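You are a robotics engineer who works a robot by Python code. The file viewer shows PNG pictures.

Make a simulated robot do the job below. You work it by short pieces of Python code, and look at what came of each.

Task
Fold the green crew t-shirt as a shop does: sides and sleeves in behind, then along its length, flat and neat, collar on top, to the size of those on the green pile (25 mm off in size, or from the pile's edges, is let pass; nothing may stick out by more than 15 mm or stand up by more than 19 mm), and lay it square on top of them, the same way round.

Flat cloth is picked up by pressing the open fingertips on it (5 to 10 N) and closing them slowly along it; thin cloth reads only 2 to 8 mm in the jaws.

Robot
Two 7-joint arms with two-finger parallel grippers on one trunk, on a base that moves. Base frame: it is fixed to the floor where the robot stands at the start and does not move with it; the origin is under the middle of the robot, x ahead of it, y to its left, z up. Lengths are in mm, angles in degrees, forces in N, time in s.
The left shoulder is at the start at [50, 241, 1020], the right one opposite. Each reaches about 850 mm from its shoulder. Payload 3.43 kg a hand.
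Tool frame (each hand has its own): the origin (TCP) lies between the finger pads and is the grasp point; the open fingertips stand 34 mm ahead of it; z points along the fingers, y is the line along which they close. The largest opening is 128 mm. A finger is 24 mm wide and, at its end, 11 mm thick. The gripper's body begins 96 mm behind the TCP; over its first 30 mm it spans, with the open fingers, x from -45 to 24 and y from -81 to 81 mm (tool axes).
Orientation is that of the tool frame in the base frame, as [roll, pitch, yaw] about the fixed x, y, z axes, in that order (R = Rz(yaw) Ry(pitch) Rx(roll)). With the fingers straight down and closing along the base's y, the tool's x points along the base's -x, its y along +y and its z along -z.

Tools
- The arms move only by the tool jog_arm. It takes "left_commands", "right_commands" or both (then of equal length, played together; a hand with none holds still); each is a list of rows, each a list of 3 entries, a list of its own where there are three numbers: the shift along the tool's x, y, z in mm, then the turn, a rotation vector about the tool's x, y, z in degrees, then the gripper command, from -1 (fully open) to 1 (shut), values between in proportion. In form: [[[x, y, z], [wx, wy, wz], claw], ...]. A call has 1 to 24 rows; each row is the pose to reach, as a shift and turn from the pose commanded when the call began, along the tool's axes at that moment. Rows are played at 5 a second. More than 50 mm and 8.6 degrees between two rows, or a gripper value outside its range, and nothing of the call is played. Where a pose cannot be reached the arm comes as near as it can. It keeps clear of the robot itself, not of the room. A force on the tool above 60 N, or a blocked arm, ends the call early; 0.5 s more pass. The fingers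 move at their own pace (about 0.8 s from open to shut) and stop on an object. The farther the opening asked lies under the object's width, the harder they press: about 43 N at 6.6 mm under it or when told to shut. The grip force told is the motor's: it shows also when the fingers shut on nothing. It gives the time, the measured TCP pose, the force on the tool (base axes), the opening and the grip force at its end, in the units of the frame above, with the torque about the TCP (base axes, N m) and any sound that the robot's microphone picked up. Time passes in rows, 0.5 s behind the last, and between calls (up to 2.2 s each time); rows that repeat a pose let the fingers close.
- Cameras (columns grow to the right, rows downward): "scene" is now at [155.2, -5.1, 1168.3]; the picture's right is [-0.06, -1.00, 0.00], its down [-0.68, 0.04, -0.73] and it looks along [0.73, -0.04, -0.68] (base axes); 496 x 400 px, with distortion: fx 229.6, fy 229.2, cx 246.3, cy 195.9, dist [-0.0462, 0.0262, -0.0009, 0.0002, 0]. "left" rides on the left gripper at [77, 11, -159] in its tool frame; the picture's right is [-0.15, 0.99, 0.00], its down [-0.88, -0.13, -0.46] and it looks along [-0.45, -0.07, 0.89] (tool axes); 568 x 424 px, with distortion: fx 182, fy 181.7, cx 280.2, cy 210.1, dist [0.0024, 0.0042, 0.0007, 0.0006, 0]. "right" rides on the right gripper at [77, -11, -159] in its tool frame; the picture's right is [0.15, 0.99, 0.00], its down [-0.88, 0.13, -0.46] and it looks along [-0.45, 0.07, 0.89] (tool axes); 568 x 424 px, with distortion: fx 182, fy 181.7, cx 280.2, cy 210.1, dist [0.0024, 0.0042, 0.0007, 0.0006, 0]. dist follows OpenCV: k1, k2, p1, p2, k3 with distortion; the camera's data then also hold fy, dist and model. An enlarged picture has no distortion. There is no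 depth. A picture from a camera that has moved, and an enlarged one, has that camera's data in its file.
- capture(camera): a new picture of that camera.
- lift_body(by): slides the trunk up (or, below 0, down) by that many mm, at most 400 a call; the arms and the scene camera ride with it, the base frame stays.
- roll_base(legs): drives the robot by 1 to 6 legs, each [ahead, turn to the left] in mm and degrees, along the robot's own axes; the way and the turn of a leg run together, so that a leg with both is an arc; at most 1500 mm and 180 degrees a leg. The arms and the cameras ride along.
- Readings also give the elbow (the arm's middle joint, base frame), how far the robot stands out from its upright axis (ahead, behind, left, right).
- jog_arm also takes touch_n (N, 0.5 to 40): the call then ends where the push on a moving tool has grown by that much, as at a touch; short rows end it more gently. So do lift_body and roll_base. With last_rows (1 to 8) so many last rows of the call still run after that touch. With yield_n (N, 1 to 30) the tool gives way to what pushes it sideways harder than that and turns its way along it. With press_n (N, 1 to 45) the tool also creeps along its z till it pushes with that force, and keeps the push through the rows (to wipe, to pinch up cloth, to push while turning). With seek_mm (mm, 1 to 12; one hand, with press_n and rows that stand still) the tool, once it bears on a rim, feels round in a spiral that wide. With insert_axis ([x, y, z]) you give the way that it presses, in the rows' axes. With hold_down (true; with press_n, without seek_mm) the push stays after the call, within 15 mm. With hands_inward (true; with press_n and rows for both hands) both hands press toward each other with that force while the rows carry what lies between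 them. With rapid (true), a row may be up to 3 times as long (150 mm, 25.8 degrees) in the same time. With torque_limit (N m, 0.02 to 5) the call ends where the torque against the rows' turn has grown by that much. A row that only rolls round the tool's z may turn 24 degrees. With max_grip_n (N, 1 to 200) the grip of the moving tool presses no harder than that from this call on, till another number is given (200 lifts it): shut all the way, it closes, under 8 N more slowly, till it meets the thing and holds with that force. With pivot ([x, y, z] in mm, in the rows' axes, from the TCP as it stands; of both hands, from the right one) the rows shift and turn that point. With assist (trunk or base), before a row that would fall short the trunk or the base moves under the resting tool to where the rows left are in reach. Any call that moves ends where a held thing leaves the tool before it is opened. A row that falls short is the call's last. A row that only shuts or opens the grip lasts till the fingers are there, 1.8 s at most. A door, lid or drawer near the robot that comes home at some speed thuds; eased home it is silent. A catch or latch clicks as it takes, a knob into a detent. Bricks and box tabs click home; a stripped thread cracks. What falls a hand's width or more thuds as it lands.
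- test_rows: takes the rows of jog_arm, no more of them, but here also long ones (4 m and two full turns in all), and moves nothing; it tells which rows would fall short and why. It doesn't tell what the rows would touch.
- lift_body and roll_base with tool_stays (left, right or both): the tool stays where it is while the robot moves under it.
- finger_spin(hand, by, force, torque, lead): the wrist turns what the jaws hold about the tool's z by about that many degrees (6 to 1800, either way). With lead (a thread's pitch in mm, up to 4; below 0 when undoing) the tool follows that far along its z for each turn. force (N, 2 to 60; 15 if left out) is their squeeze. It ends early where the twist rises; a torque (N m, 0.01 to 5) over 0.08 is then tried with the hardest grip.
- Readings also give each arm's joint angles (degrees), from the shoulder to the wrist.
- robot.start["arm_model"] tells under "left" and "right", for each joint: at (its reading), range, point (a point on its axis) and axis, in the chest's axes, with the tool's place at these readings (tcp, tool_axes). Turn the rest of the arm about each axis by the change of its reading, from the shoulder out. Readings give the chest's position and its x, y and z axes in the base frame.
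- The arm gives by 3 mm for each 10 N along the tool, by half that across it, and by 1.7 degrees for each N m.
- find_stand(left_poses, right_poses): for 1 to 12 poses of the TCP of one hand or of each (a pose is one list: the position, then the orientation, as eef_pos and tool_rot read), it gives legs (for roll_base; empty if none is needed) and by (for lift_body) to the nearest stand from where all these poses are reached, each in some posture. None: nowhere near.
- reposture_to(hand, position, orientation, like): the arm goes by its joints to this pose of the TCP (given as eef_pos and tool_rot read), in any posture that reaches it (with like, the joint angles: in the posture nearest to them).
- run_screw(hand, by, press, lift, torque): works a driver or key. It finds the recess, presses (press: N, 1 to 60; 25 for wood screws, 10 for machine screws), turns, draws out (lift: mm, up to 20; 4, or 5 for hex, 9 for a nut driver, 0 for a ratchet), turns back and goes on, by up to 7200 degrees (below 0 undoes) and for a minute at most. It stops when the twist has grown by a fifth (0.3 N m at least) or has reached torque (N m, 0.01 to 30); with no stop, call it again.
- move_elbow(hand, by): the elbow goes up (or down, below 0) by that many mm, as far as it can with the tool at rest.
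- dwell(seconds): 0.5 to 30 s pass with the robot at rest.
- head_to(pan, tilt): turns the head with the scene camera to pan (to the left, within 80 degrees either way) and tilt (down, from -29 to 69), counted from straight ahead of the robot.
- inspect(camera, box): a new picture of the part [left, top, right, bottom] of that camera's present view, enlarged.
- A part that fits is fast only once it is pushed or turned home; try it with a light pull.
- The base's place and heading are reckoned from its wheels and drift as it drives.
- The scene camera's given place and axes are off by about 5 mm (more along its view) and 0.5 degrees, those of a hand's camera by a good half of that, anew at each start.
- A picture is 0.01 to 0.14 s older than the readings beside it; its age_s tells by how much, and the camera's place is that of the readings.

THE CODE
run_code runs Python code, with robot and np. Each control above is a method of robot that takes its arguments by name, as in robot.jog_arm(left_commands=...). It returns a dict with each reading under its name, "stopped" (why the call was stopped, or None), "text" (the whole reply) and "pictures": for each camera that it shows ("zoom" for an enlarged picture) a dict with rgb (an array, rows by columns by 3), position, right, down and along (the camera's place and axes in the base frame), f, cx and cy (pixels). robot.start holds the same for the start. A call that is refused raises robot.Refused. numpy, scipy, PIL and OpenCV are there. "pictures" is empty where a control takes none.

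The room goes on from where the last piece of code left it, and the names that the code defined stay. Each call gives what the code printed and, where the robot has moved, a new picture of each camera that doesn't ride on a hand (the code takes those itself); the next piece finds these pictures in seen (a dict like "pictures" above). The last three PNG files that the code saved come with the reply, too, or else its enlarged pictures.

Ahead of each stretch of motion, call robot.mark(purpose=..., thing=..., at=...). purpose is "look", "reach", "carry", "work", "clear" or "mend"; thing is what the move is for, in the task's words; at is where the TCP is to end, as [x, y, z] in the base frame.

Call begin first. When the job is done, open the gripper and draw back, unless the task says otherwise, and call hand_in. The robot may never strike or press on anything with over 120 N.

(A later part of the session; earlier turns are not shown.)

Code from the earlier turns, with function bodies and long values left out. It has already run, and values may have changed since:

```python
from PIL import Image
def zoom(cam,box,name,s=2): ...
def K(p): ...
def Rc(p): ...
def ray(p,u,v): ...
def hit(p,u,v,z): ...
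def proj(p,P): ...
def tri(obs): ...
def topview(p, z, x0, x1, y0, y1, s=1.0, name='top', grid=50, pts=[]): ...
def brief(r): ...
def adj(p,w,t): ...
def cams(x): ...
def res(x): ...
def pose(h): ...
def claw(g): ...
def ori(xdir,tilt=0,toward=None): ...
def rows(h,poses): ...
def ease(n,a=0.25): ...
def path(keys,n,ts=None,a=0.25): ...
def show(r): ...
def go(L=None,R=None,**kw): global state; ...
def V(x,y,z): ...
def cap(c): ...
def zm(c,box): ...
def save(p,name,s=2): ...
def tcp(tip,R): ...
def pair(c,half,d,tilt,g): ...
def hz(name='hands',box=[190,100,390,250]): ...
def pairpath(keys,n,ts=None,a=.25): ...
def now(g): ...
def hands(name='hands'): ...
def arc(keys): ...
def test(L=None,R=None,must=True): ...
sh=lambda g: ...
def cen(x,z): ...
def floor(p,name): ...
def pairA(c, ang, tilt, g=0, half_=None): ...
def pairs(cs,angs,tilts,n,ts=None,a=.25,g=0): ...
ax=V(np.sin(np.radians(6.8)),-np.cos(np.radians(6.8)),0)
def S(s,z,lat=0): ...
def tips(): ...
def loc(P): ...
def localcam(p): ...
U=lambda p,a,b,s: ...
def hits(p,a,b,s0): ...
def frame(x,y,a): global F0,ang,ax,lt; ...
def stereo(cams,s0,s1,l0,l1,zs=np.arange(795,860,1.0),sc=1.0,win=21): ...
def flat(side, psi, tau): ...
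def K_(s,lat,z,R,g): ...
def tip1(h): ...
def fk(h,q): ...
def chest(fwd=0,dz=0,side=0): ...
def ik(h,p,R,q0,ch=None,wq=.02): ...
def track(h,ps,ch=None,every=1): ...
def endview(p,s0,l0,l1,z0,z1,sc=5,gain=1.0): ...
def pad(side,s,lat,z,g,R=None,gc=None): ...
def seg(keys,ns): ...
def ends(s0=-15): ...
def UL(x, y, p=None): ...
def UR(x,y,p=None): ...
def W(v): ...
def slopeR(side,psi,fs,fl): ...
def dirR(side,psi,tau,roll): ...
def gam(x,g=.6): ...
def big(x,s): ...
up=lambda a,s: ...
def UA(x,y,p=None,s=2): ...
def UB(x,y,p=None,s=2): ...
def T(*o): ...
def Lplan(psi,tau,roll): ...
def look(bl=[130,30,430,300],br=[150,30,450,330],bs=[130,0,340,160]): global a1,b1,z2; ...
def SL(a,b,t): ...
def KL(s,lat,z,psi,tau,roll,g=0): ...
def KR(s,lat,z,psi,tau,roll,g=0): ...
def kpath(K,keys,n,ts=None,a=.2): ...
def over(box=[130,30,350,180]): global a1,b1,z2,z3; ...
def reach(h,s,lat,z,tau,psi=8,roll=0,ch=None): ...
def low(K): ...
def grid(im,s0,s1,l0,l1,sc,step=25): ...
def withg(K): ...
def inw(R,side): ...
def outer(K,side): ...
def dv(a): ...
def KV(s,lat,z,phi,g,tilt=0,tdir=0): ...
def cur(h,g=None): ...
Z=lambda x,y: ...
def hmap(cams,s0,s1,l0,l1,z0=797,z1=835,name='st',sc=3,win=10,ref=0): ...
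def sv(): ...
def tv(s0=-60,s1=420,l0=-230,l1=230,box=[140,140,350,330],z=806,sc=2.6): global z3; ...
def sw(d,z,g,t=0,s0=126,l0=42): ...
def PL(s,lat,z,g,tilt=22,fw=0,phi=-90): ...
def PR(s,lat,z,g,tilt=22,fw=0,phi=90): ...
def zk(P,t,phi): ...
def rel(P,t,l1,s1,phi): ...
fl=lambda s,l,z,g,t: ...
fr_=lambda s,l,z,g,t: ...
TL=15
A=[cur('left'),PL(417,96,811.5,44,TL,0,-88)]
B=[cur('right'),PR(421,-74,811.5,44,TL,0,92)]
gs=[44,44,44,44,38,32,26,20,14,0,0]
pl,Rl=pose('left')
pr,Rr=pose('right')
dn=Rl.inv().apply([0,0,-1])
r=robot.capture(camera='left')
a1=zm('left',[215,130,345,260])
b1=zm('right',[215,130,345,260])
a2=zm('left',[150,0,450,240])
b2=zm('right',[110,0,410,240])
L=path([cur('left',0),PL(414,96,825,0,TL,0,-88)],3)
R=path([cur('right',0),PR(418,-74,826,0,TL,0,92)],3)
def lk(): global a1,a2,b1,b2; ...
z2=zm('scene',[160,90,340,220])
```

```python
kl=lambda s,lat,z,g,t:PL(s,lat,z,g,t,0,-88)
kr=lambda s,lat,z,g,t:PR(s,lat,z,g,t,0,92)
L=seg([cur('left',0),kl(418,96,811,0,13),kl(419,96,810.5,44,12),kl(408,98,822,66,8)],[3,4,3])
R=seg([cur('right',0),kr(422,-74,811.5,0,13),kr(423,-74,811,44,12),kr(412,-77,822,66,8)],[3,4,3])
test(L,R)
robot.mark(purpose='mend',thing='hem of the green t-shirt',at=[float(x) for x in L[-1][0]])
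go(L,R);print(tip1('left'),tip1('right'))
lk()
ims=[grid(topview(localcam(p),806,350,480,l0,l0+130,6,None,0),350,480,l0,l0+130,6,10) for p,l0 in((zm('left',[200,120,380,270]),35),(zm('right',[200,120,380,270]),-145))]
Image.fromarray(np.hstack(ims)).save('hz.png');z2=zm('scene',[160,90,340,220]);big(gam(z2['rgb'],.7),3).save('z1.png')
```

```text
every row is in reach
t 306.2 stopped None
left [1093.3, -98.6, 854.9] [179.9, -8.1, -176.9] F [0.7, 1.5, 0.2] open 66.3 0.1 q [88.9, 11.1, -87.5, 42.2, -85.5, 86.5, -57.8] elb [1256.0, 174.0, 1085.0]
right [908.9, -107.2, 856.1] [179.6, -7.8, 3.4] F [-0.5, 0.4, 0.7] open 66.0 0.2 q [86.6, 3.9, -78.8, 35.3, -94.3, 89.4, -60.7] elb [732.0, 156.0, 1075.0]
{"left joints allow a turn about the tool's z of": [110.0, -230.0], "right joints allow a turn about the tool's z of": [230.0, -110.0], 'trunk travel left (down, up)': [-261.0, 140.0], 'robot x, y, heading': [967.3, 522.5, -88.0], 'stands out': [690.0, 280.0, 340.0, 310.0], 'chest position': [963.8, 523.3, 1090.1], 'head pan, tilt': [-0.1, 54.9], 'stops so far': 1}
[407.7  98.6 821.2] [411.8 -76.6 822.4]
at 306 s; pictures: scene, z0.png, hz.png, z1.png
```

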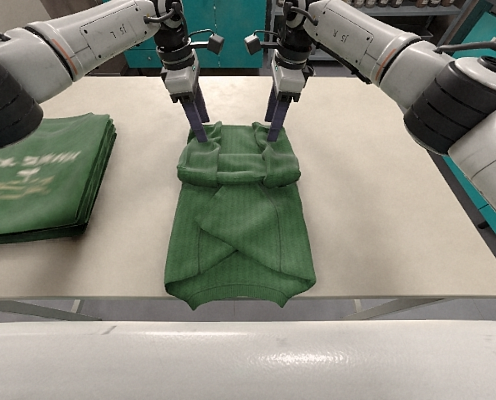

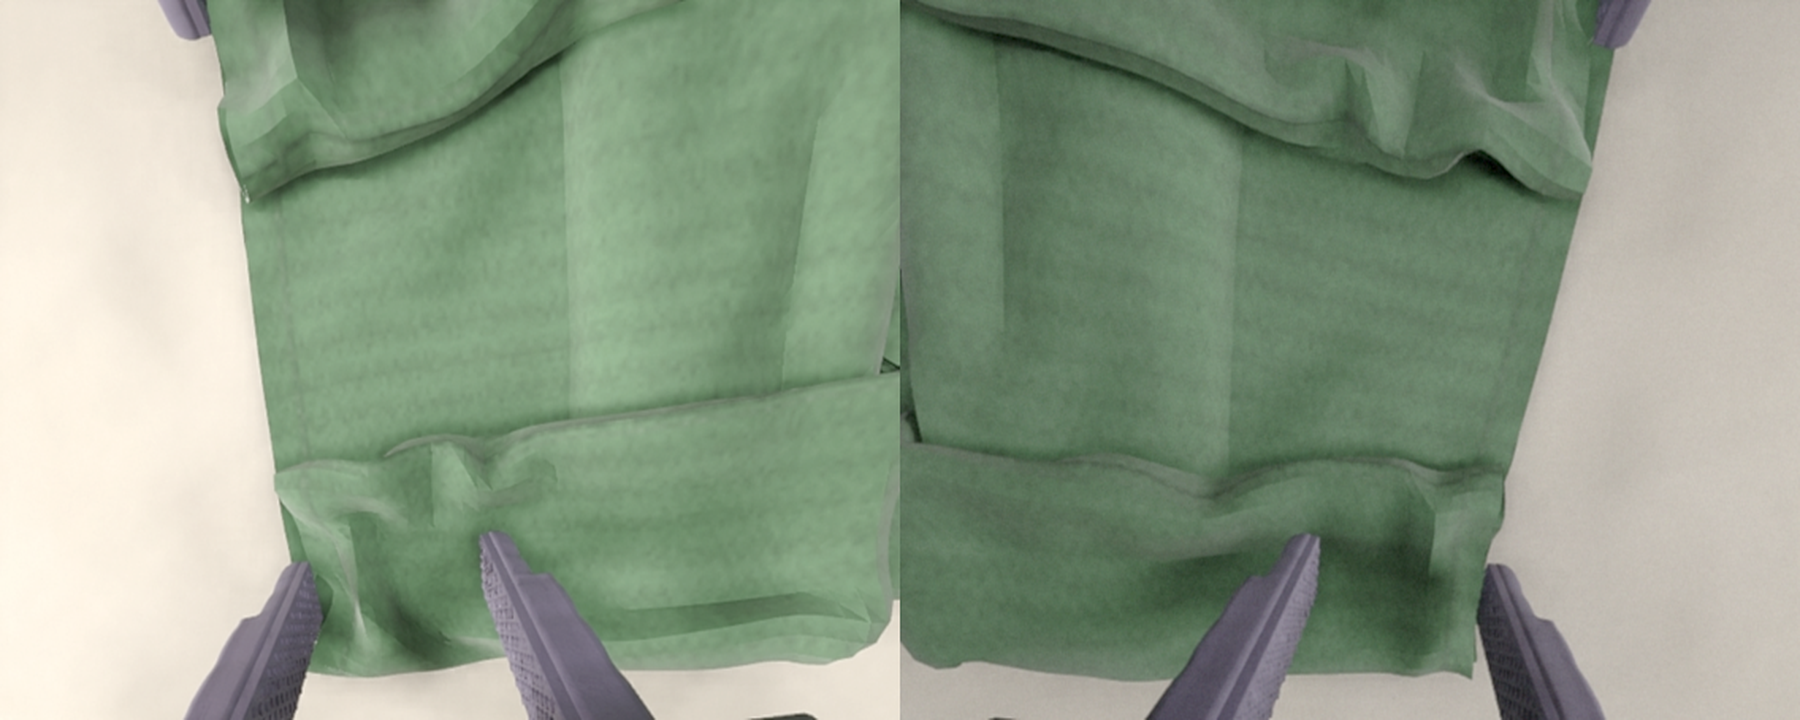

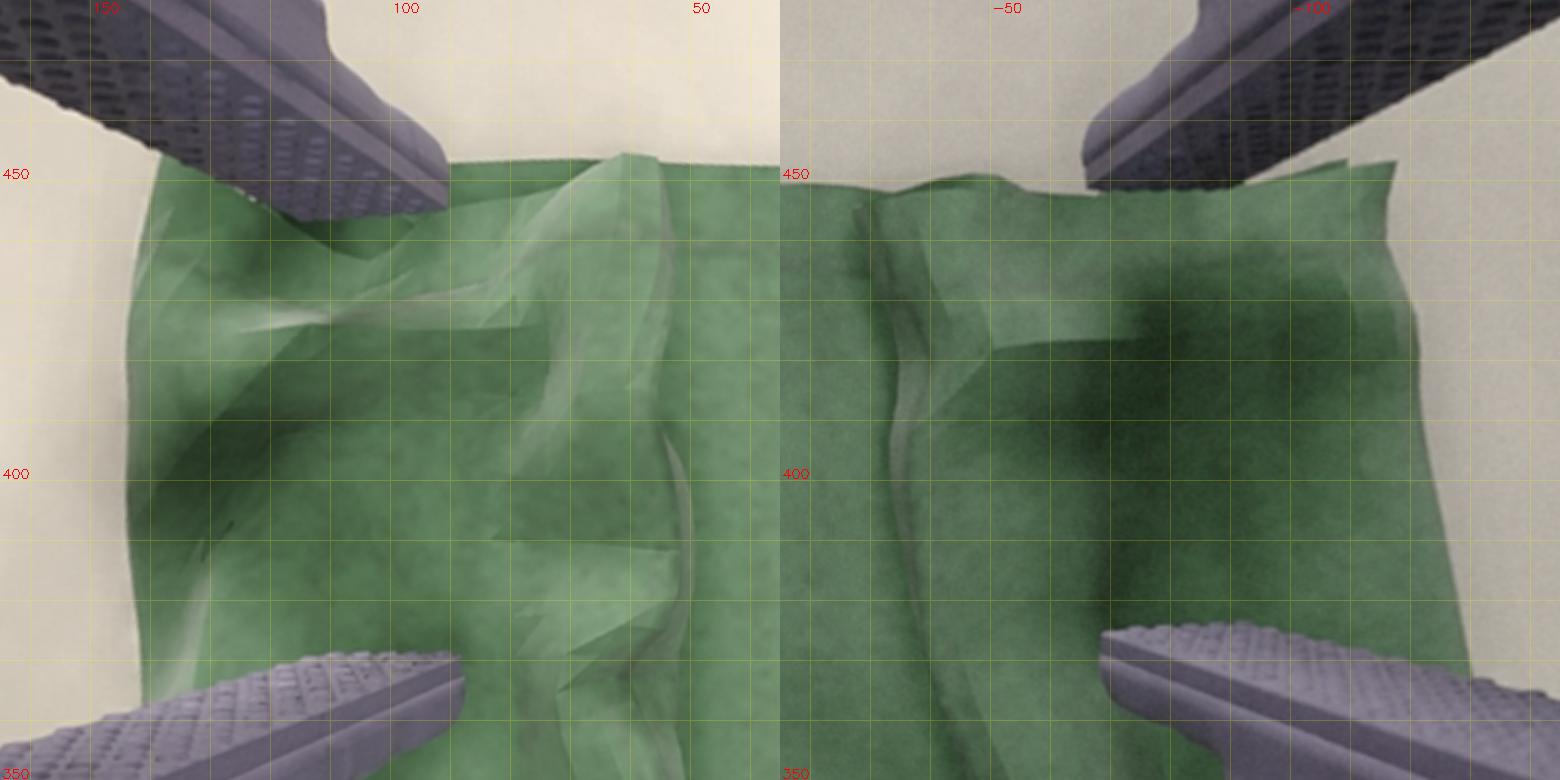

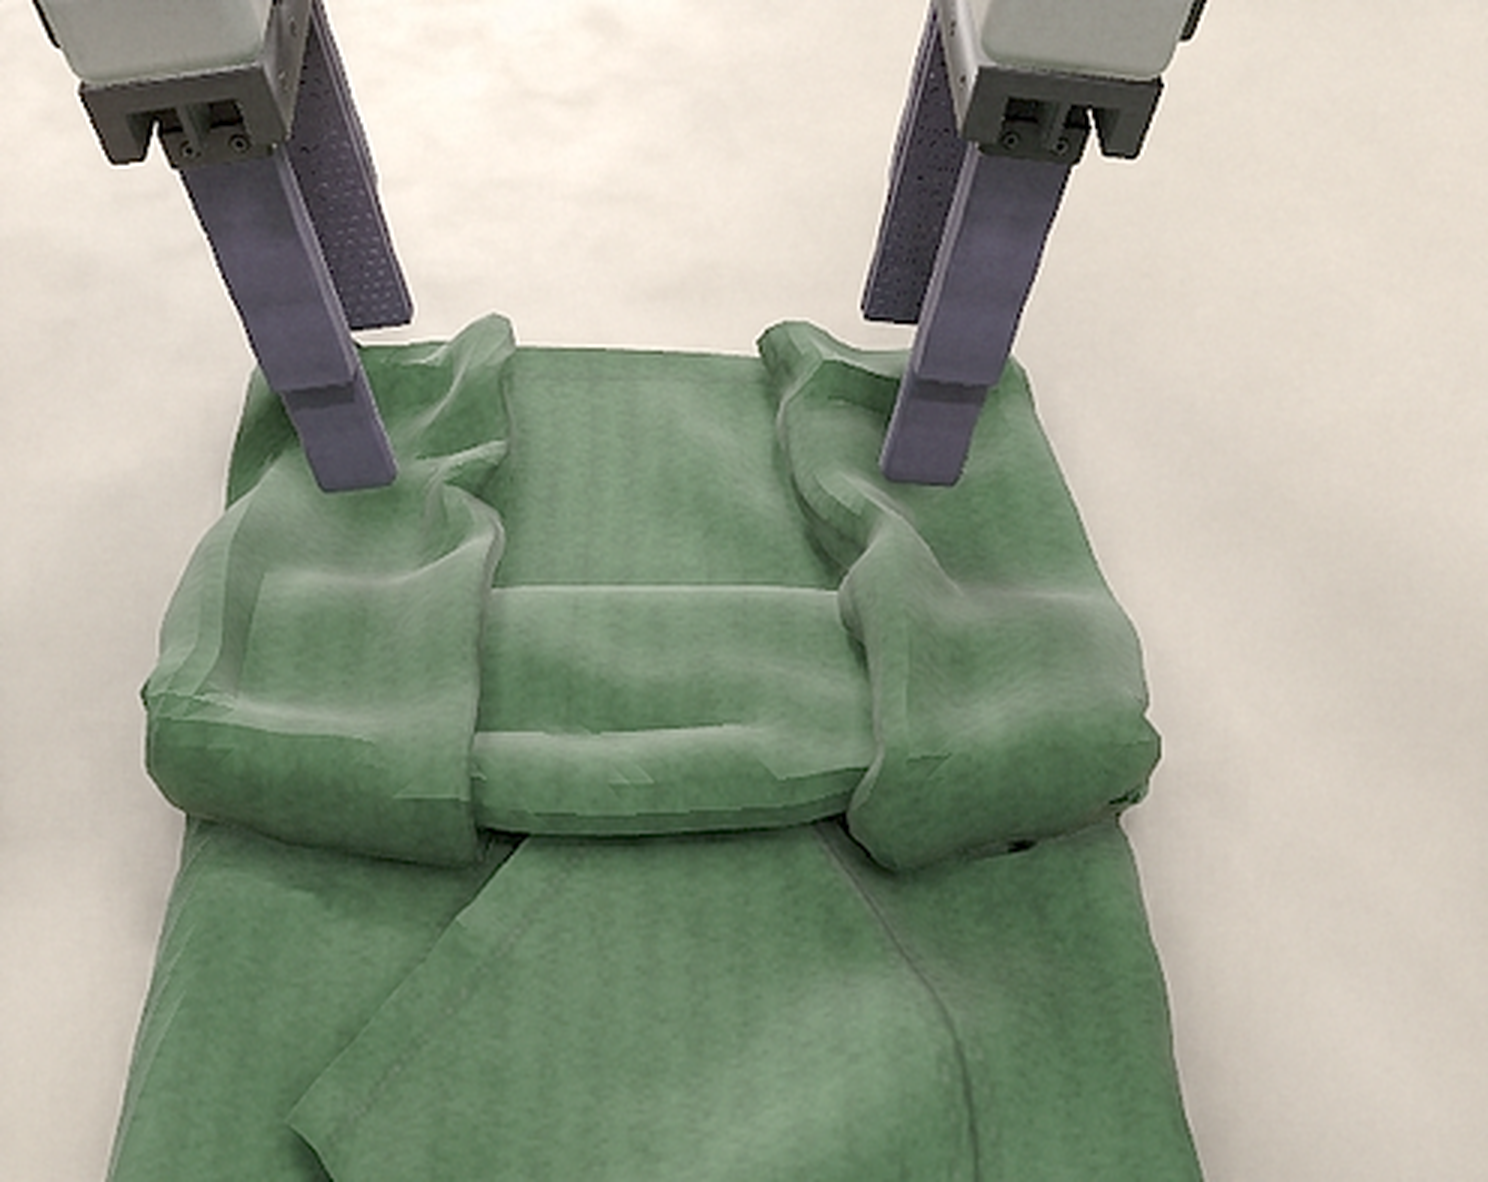

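```python
L=path([cur('left'),kl(404,96,810,64,8)],3);R=path([cur('right'),kr(409,-79,810,64,8)],3)
robot.mark(purpose='mend',thing='hem of the green t-shirt',at=[float(x) for x in L[-1][0]])
go(L,R)
gs=[64]*4+[60,56,52,48,44,40,36,32,28,24,20,15,0,0,0]
ce=lambda g:-(64-max(g,8))/2
L=[kl(404+ce(g),96,810,g,8) for g in gs];R=[kr(409+ce(g),-79,810,g,8) for g in gs]
dn=pose('left')[1].inv().apply([0,0,-1])
go(L,R,press_n=8.5,insert_axis=[float(x) for x in dn.round(3)],max_grip_n=200)
print(tip1('left'),tip1('right'))
lk();z2=zm('scene',[160,90,340,220]);big(gam(z2['rgb'],.7),3).save('z1.png')
```

```text
t 307.6 stopped None
left [1090.0, -95.1, 844.0] [179.9, -7.7, -176.4] F [-0.3, 1.2, 0.2] open 63.2 0.0 q [88.0, 11.4, -88.0, 43.9, -86.1, 85.5, -56.0] elb [1257.0, 174.0, 1080.0]
right [906.7, -104.5, 843.3] [179.7, -7.8, 3.5] F [-1.2, 1.4, 0.4] open 63.1 0.3 q [85.2, 5.1, -79.1, 37.4, -94.6, 88.3, -60.0] elb [726.0, 156.0, 1068.0]
{"left joints allow a turn about the tool's z of": [110.0, -230.0], "right joints allow a turn about the tool's z of": [230.0, -110.0], 'trunk travel left (down, up)': [-261.0, 140.0], 'robot x, y, heading': [967.3, 522.5, -88.0], 'stands out': [690.0, 280.0, 340.0, 320.0], 'chest position': [963.8, 523.3, 1090.1], 'head pan, tilt': [-0.1, 54.9], 'stops so far': 1}
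t 311.7 stopped None
left [1088.9, -67.9, 838.9] [-180.0, -8.3, -177.0] F [-0.2, -0.2, 9.1] open 7.8 16.0 q [87.1, 17.7, -88.1, 57.3, -86.5, 84.1, -49.6] elb [1291.0, 182.0, 1076.0]
right [906.1, -77.7, 840.2] [179.0, -8.4, 3.6] F [-0.2, -1.5, 8.4] open 8.0 17.7 q [83.3, 12.4, -79.1, 53.5, -94.8, 87.7, -51.6] elb [686.0, 159.0, 1058.0]
{"left joints allow a turn about the tool's z of": [120.0, -220.0], "right joints allow a turn about the tool's z of": [220.0, -120.0], 'trunk travel left (down, up)': [-261.0, 140.0], 'robot x, y, heading': [967.3, 522.5, -88.0], 'stands out': [660.0, 280.0, 380.0, 360.0], 'chest position': [963.7, 524.3, 1090.2], 'head pan, tilt': [-0.1, 54.9], 'stops so far': 1, 'left_mean force': [0.18, -1.01, 7.39], 'right_mean force': [-0.18, -1.31, 8.36]}
[376.9  94.8 805.3] [382.5 -78.3 806.6]
at 312 s; pictures: scene, hz.png, z0.png, z1.png
```

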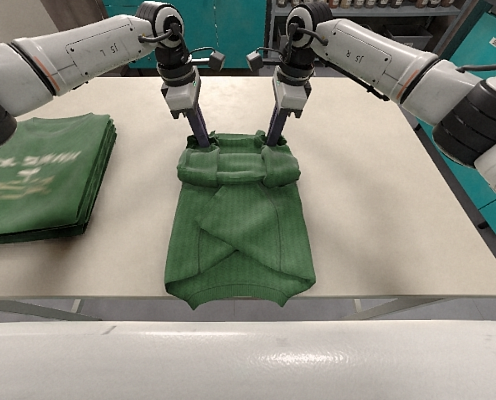

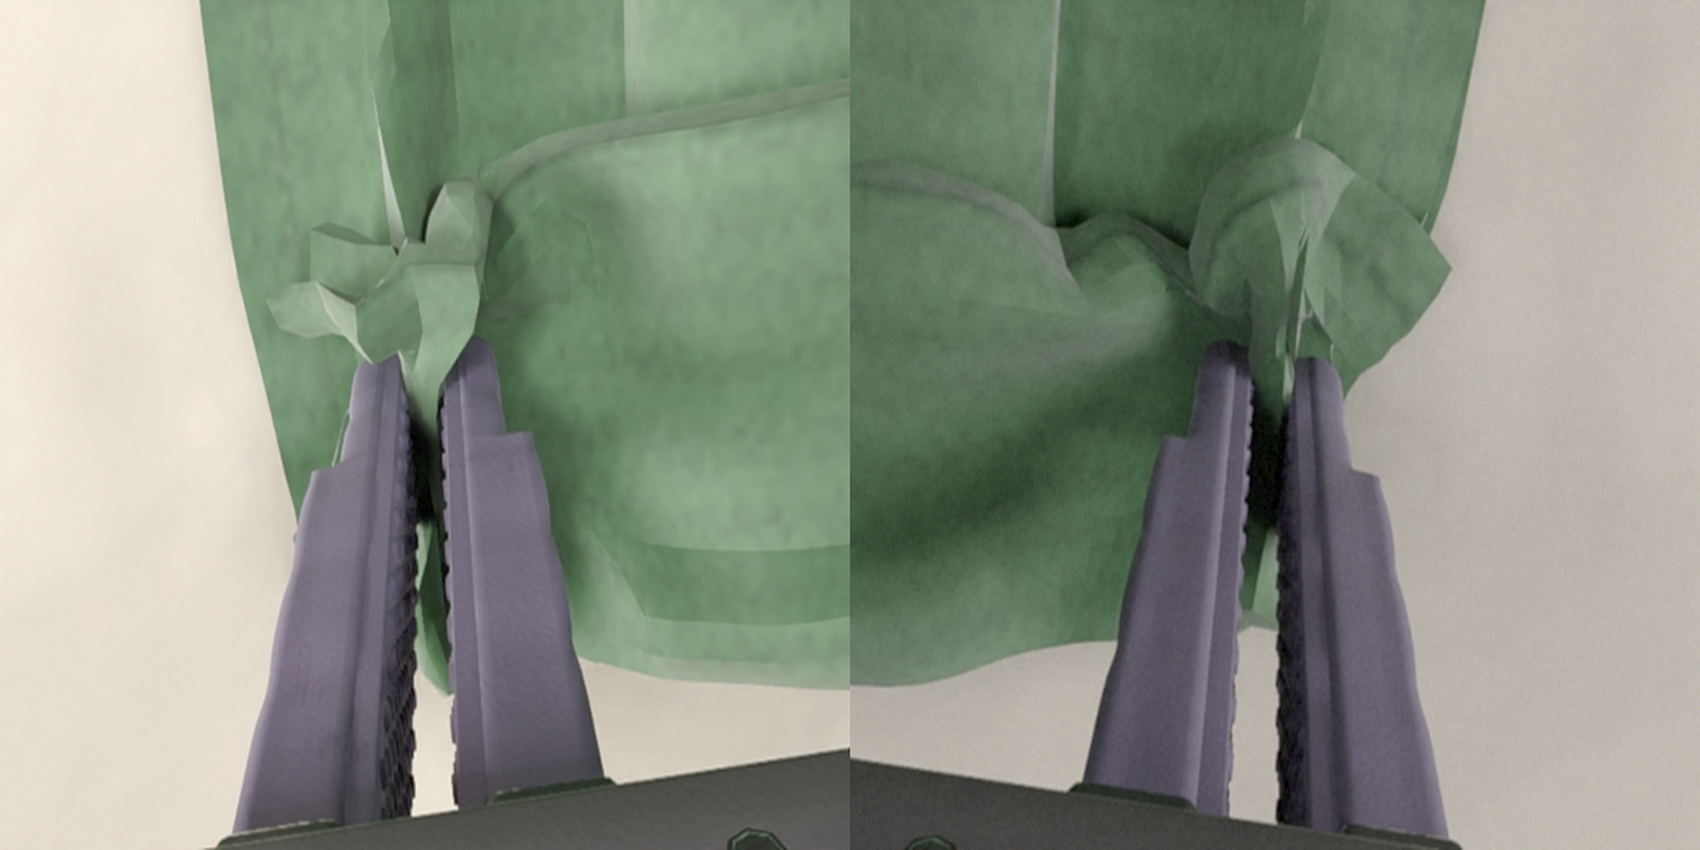

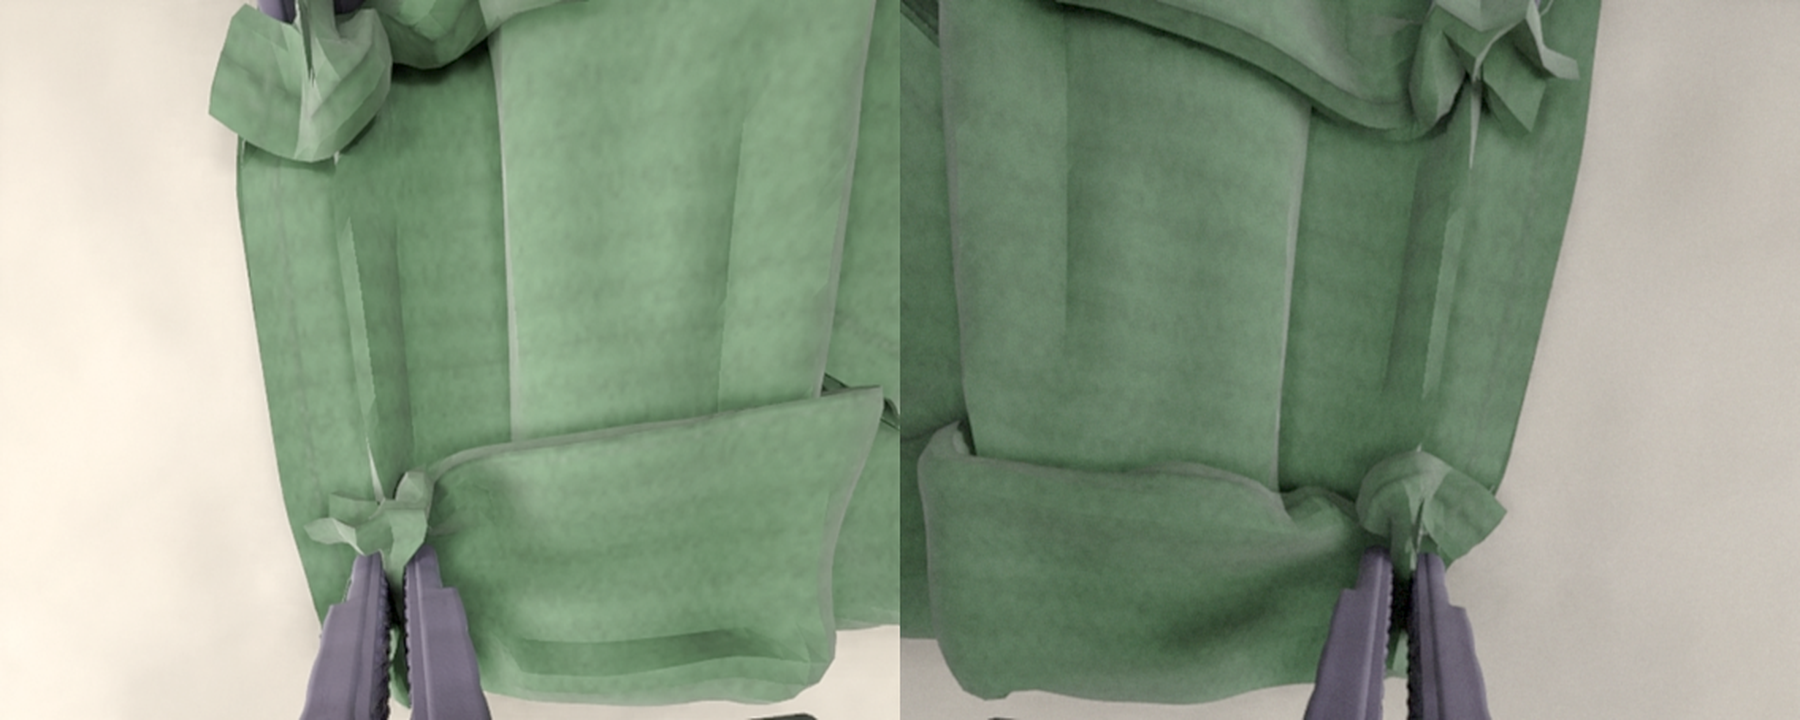

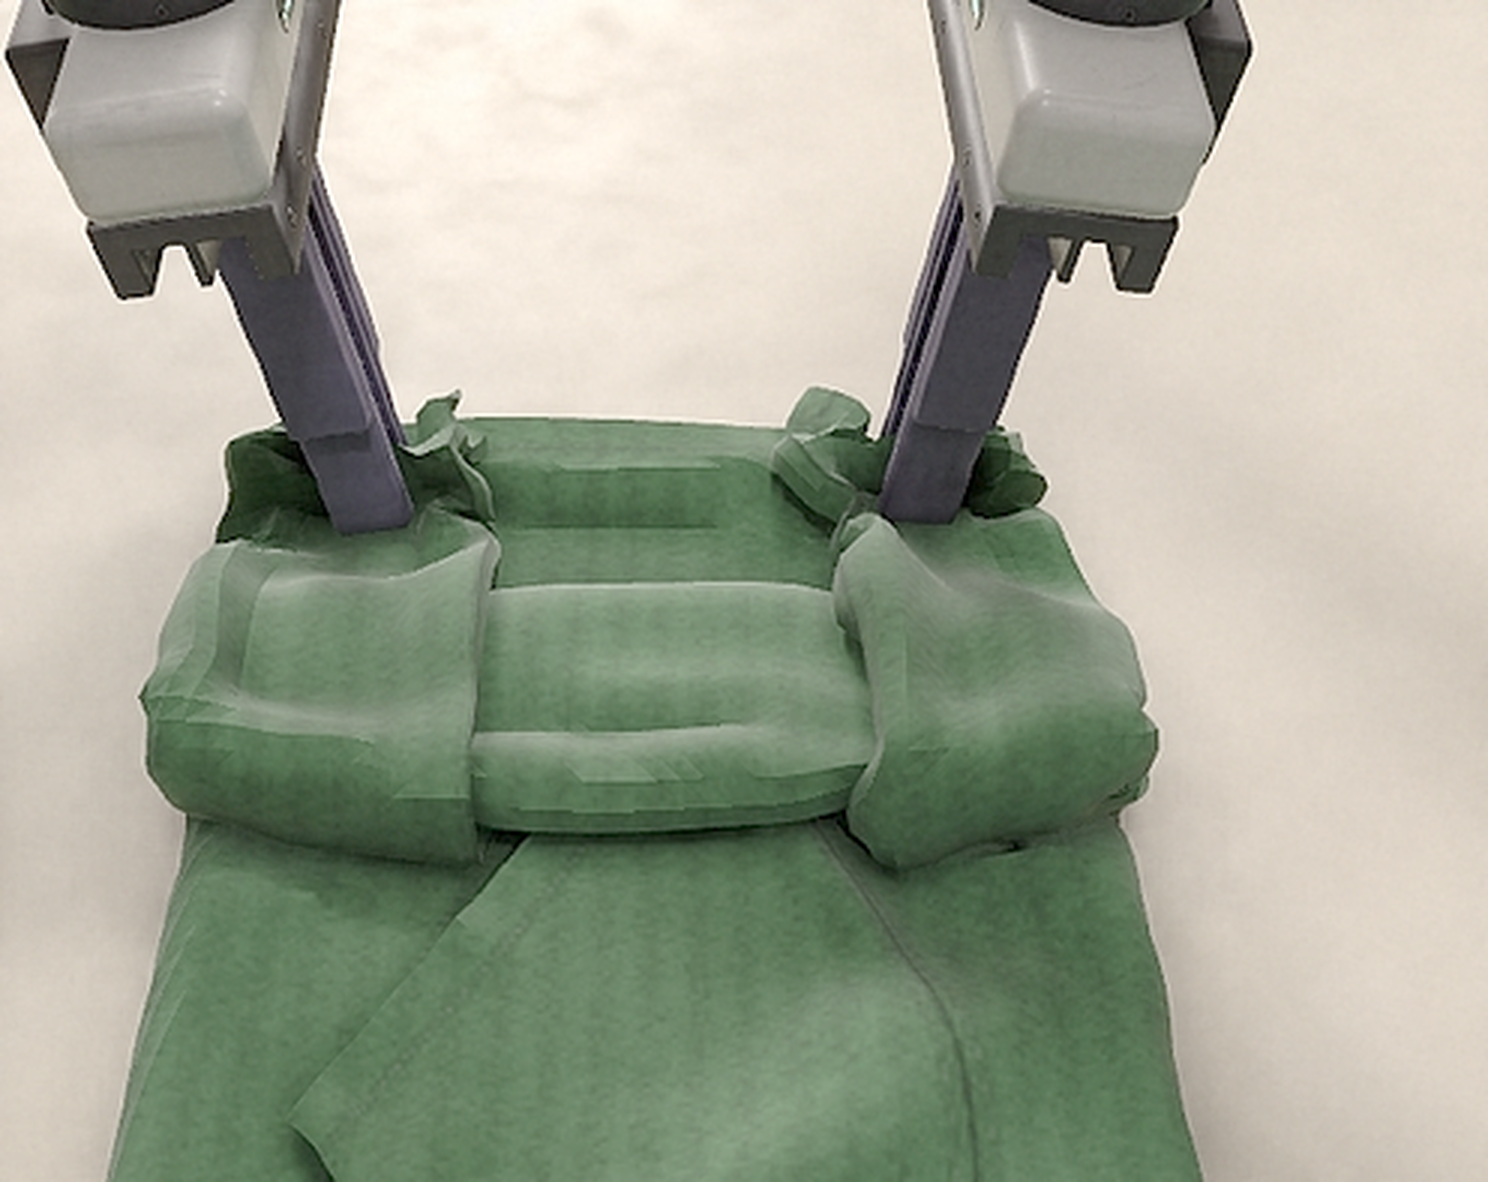

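```python
keys=[(0,0,0),(-8,0,45),(-45,-2,115),(-62,-3,165),(-40,-3,226)]
ts=[0,.18,.5,.72,1]
L=kpath(lambda a,b,c:kl(377+a,95+b+1,806+c,0,8),keys,13,ts);R=kpath(lambda a,b,c:kr(382.5+a,-78.3+b-1,806.5+c,0,8),keys,13,ts)
test(L,R)
robot.mark(purpose='work',thing='hem half of the green t-shirt',at=[float(x) for x in L[-1][0]])
go(L,R);print(tip1('left'),tip1('right'))
a1,b1=hands('hz');z2=zm('scene',[140,20,360,320]);big(gam(z2['rgb'],.7),3).save('z1.png')
```

```text
every row is in reach
t 314.6 stopped None
left [1085.7, -29.4, 1060.5] [179.0, -7.9, -176.5] F [-1.1, 0.3, -0.1] open 7.7 15.7 q [107.5, 16.2, -80.4, 55.5, -77.1, 106.4, -44.3] elb [1283.0, 195.0, 1184.0]
right [902.1, -39.0, 1060.3] [-179.5, -8.0, 3.5] F [-0.9, 1.3, 0.2] open 7.8 17.1 q [107.2, 11.6, -79.5, 51.3, -78.4, 106.3, -47.5] elb [690.0, 172.0, 1184.0]
{"left joints allow a turn about the tool's z of": [120.0, -220.0], "right joints allow a turn about the tool's z of": [220.0, -120.0], 'trunk travel left (down, up)': [-261.0, 140.0], 'robot x, y, heading': [967.3, 522.5, -88.0], 'stands out': [630.0, 280.0, 380.0, 350.0], 'chest position': [963.8, 523.2, 1089.3], 'head pan, tilt': [-0.1, 54.9], 'stops so far': 1}
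[ 337.8   92.8 1026.8] [ 342.9  -81.6 1026.6]
at 315 s; pictures: scene, hz.png, z1.png
```

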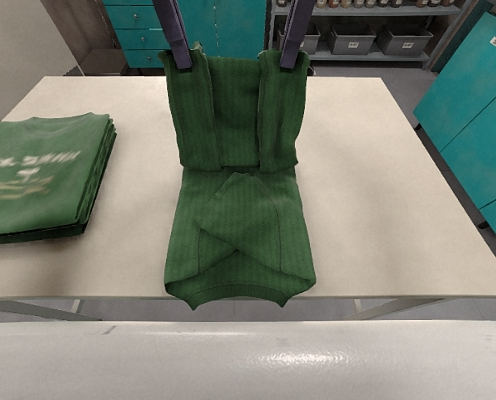

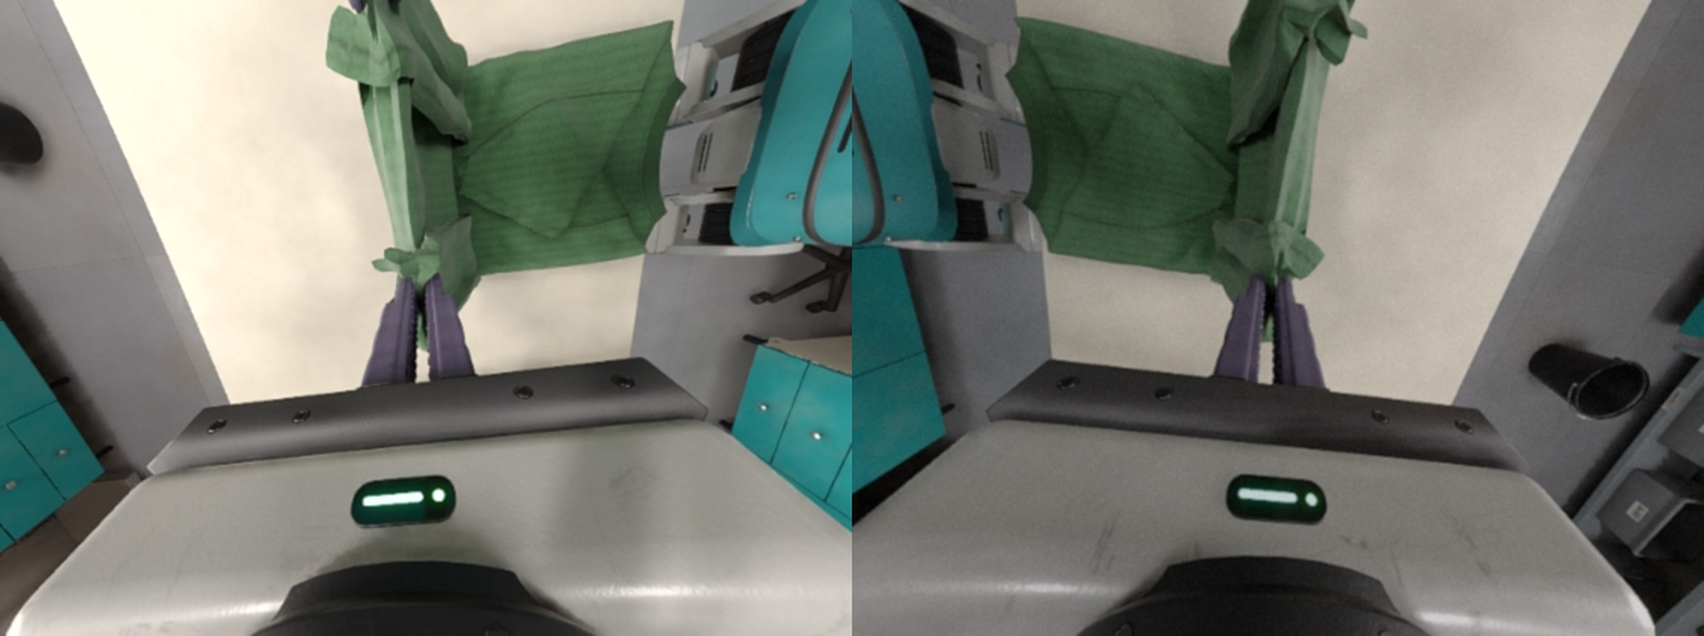

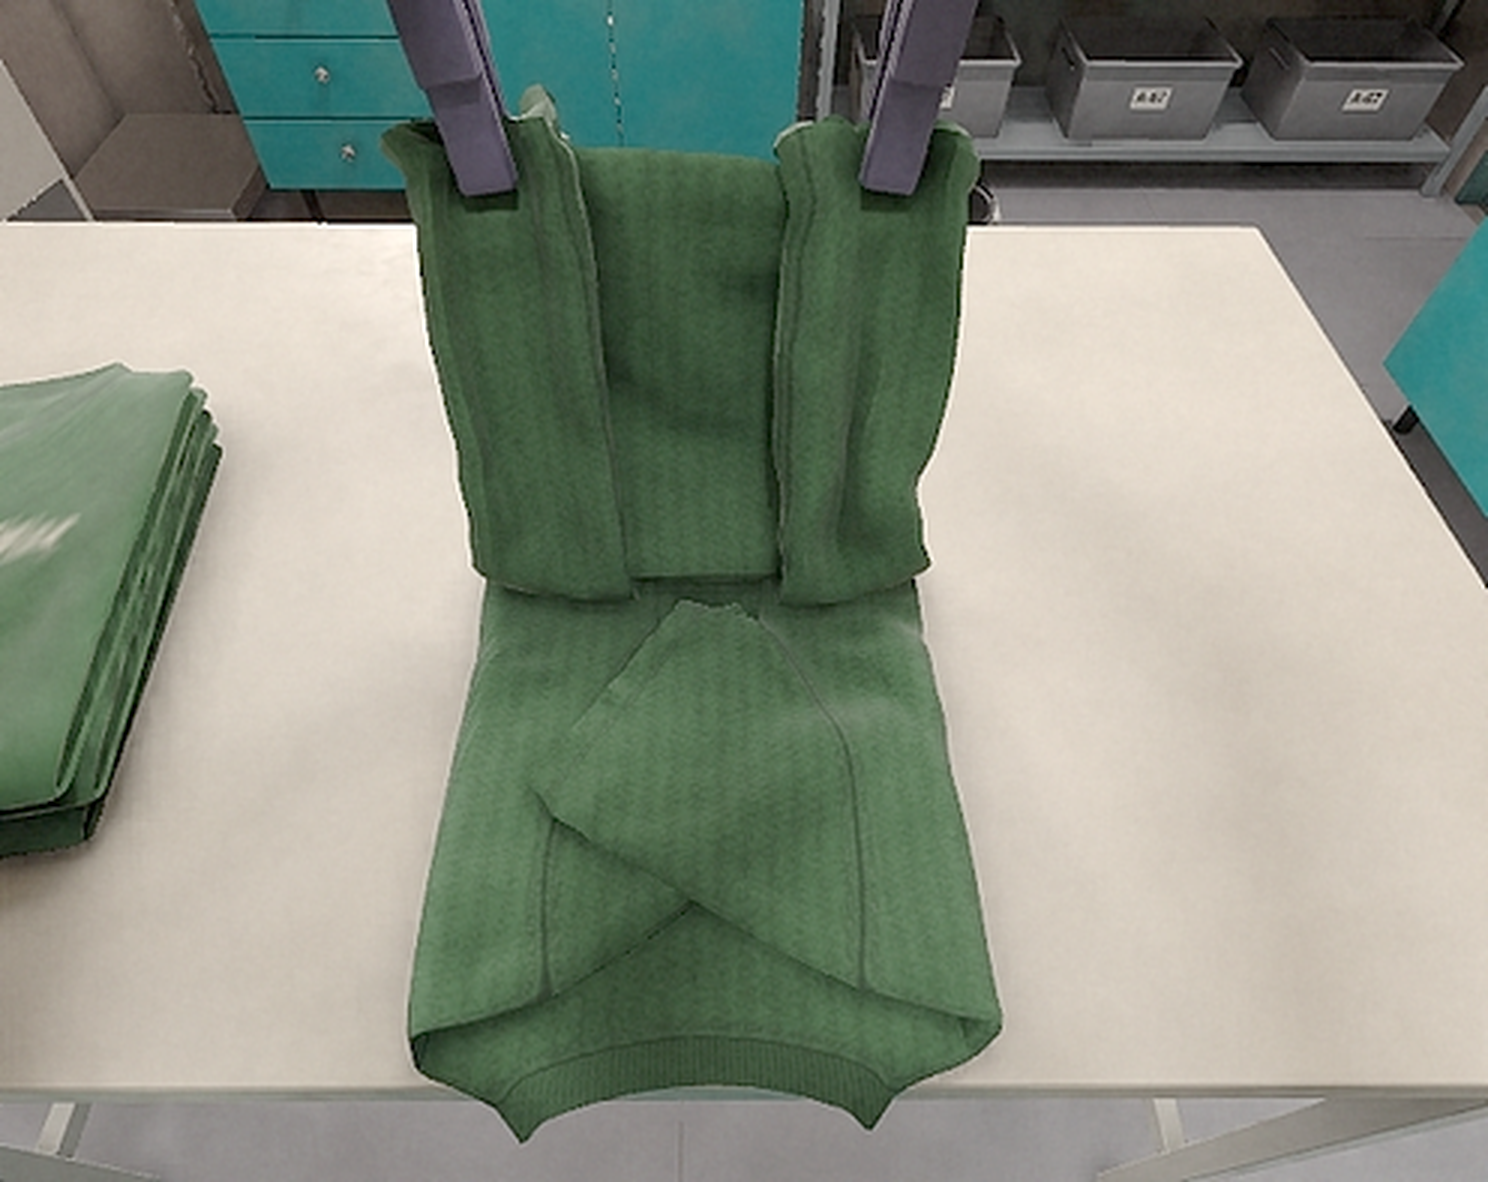

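```python
robot.mark(purpose='work',thing='hem half of the green t-shirt',at=[float(x) for x in pose('left')[0]-ax*105])
r=robot.roll_base(legs=[[-105,0]]);state=dict(r);show(r);print(tip1('left'),tip1('right'))
a1,b1=hands('hz');z2=zm('scene',[140,20,360,320]);big(gam(z2['rgb'],.7),3).save('z1.png')
ims=[grid(topview(localcam(p),806,-60,420,-200,200,2,None,0),-60,420,-200,200,2) for p in(zm('left',[150,0,450,240]),zm('right',[110,0,410,240]))]
Image.fromarray(np.hstack(ims)).save('top.png')
```

```text
t 316.5 stopped None
left [1084.7, 75.1, 1060.6] [179.2, -7.9, -176.5] F [-1.8, 1.5, 0.5] open 7.7 15.4 q [107.5, 16.4, -80.5, 55.8, -77.1, 106.3, -44.2] elb [1282.0, 299.0, 1183.0]
right [899.9, 64.7, 1061.1] [-179.7, -8.0, 3.5] F [0.0, 0.2, -0.4] open 7.8 16.7 q [107.2, 11.7, -79.4, 51.3, -78.5, 106.2, -47.5] elb [688.0, 275.0, 1184.0]
{'trunk travel left (down, up)': [-261.0, 140.0], 'robot x, y, heading': [960.6, 627.4, -88.2], 'stands out': [630.0, 280.0, 380.0, 350.0], 'chest position': [961.3, 627.4, 1089.4], 'head pan, tilt': [-0.1, 54.9], 'stops so far': 1}
[ 233.4   94.3 1026.9] [ 239.3  -81.3 1027.4]
at 317 s; pictures: scene, hz.png, z1.png, top.png
```

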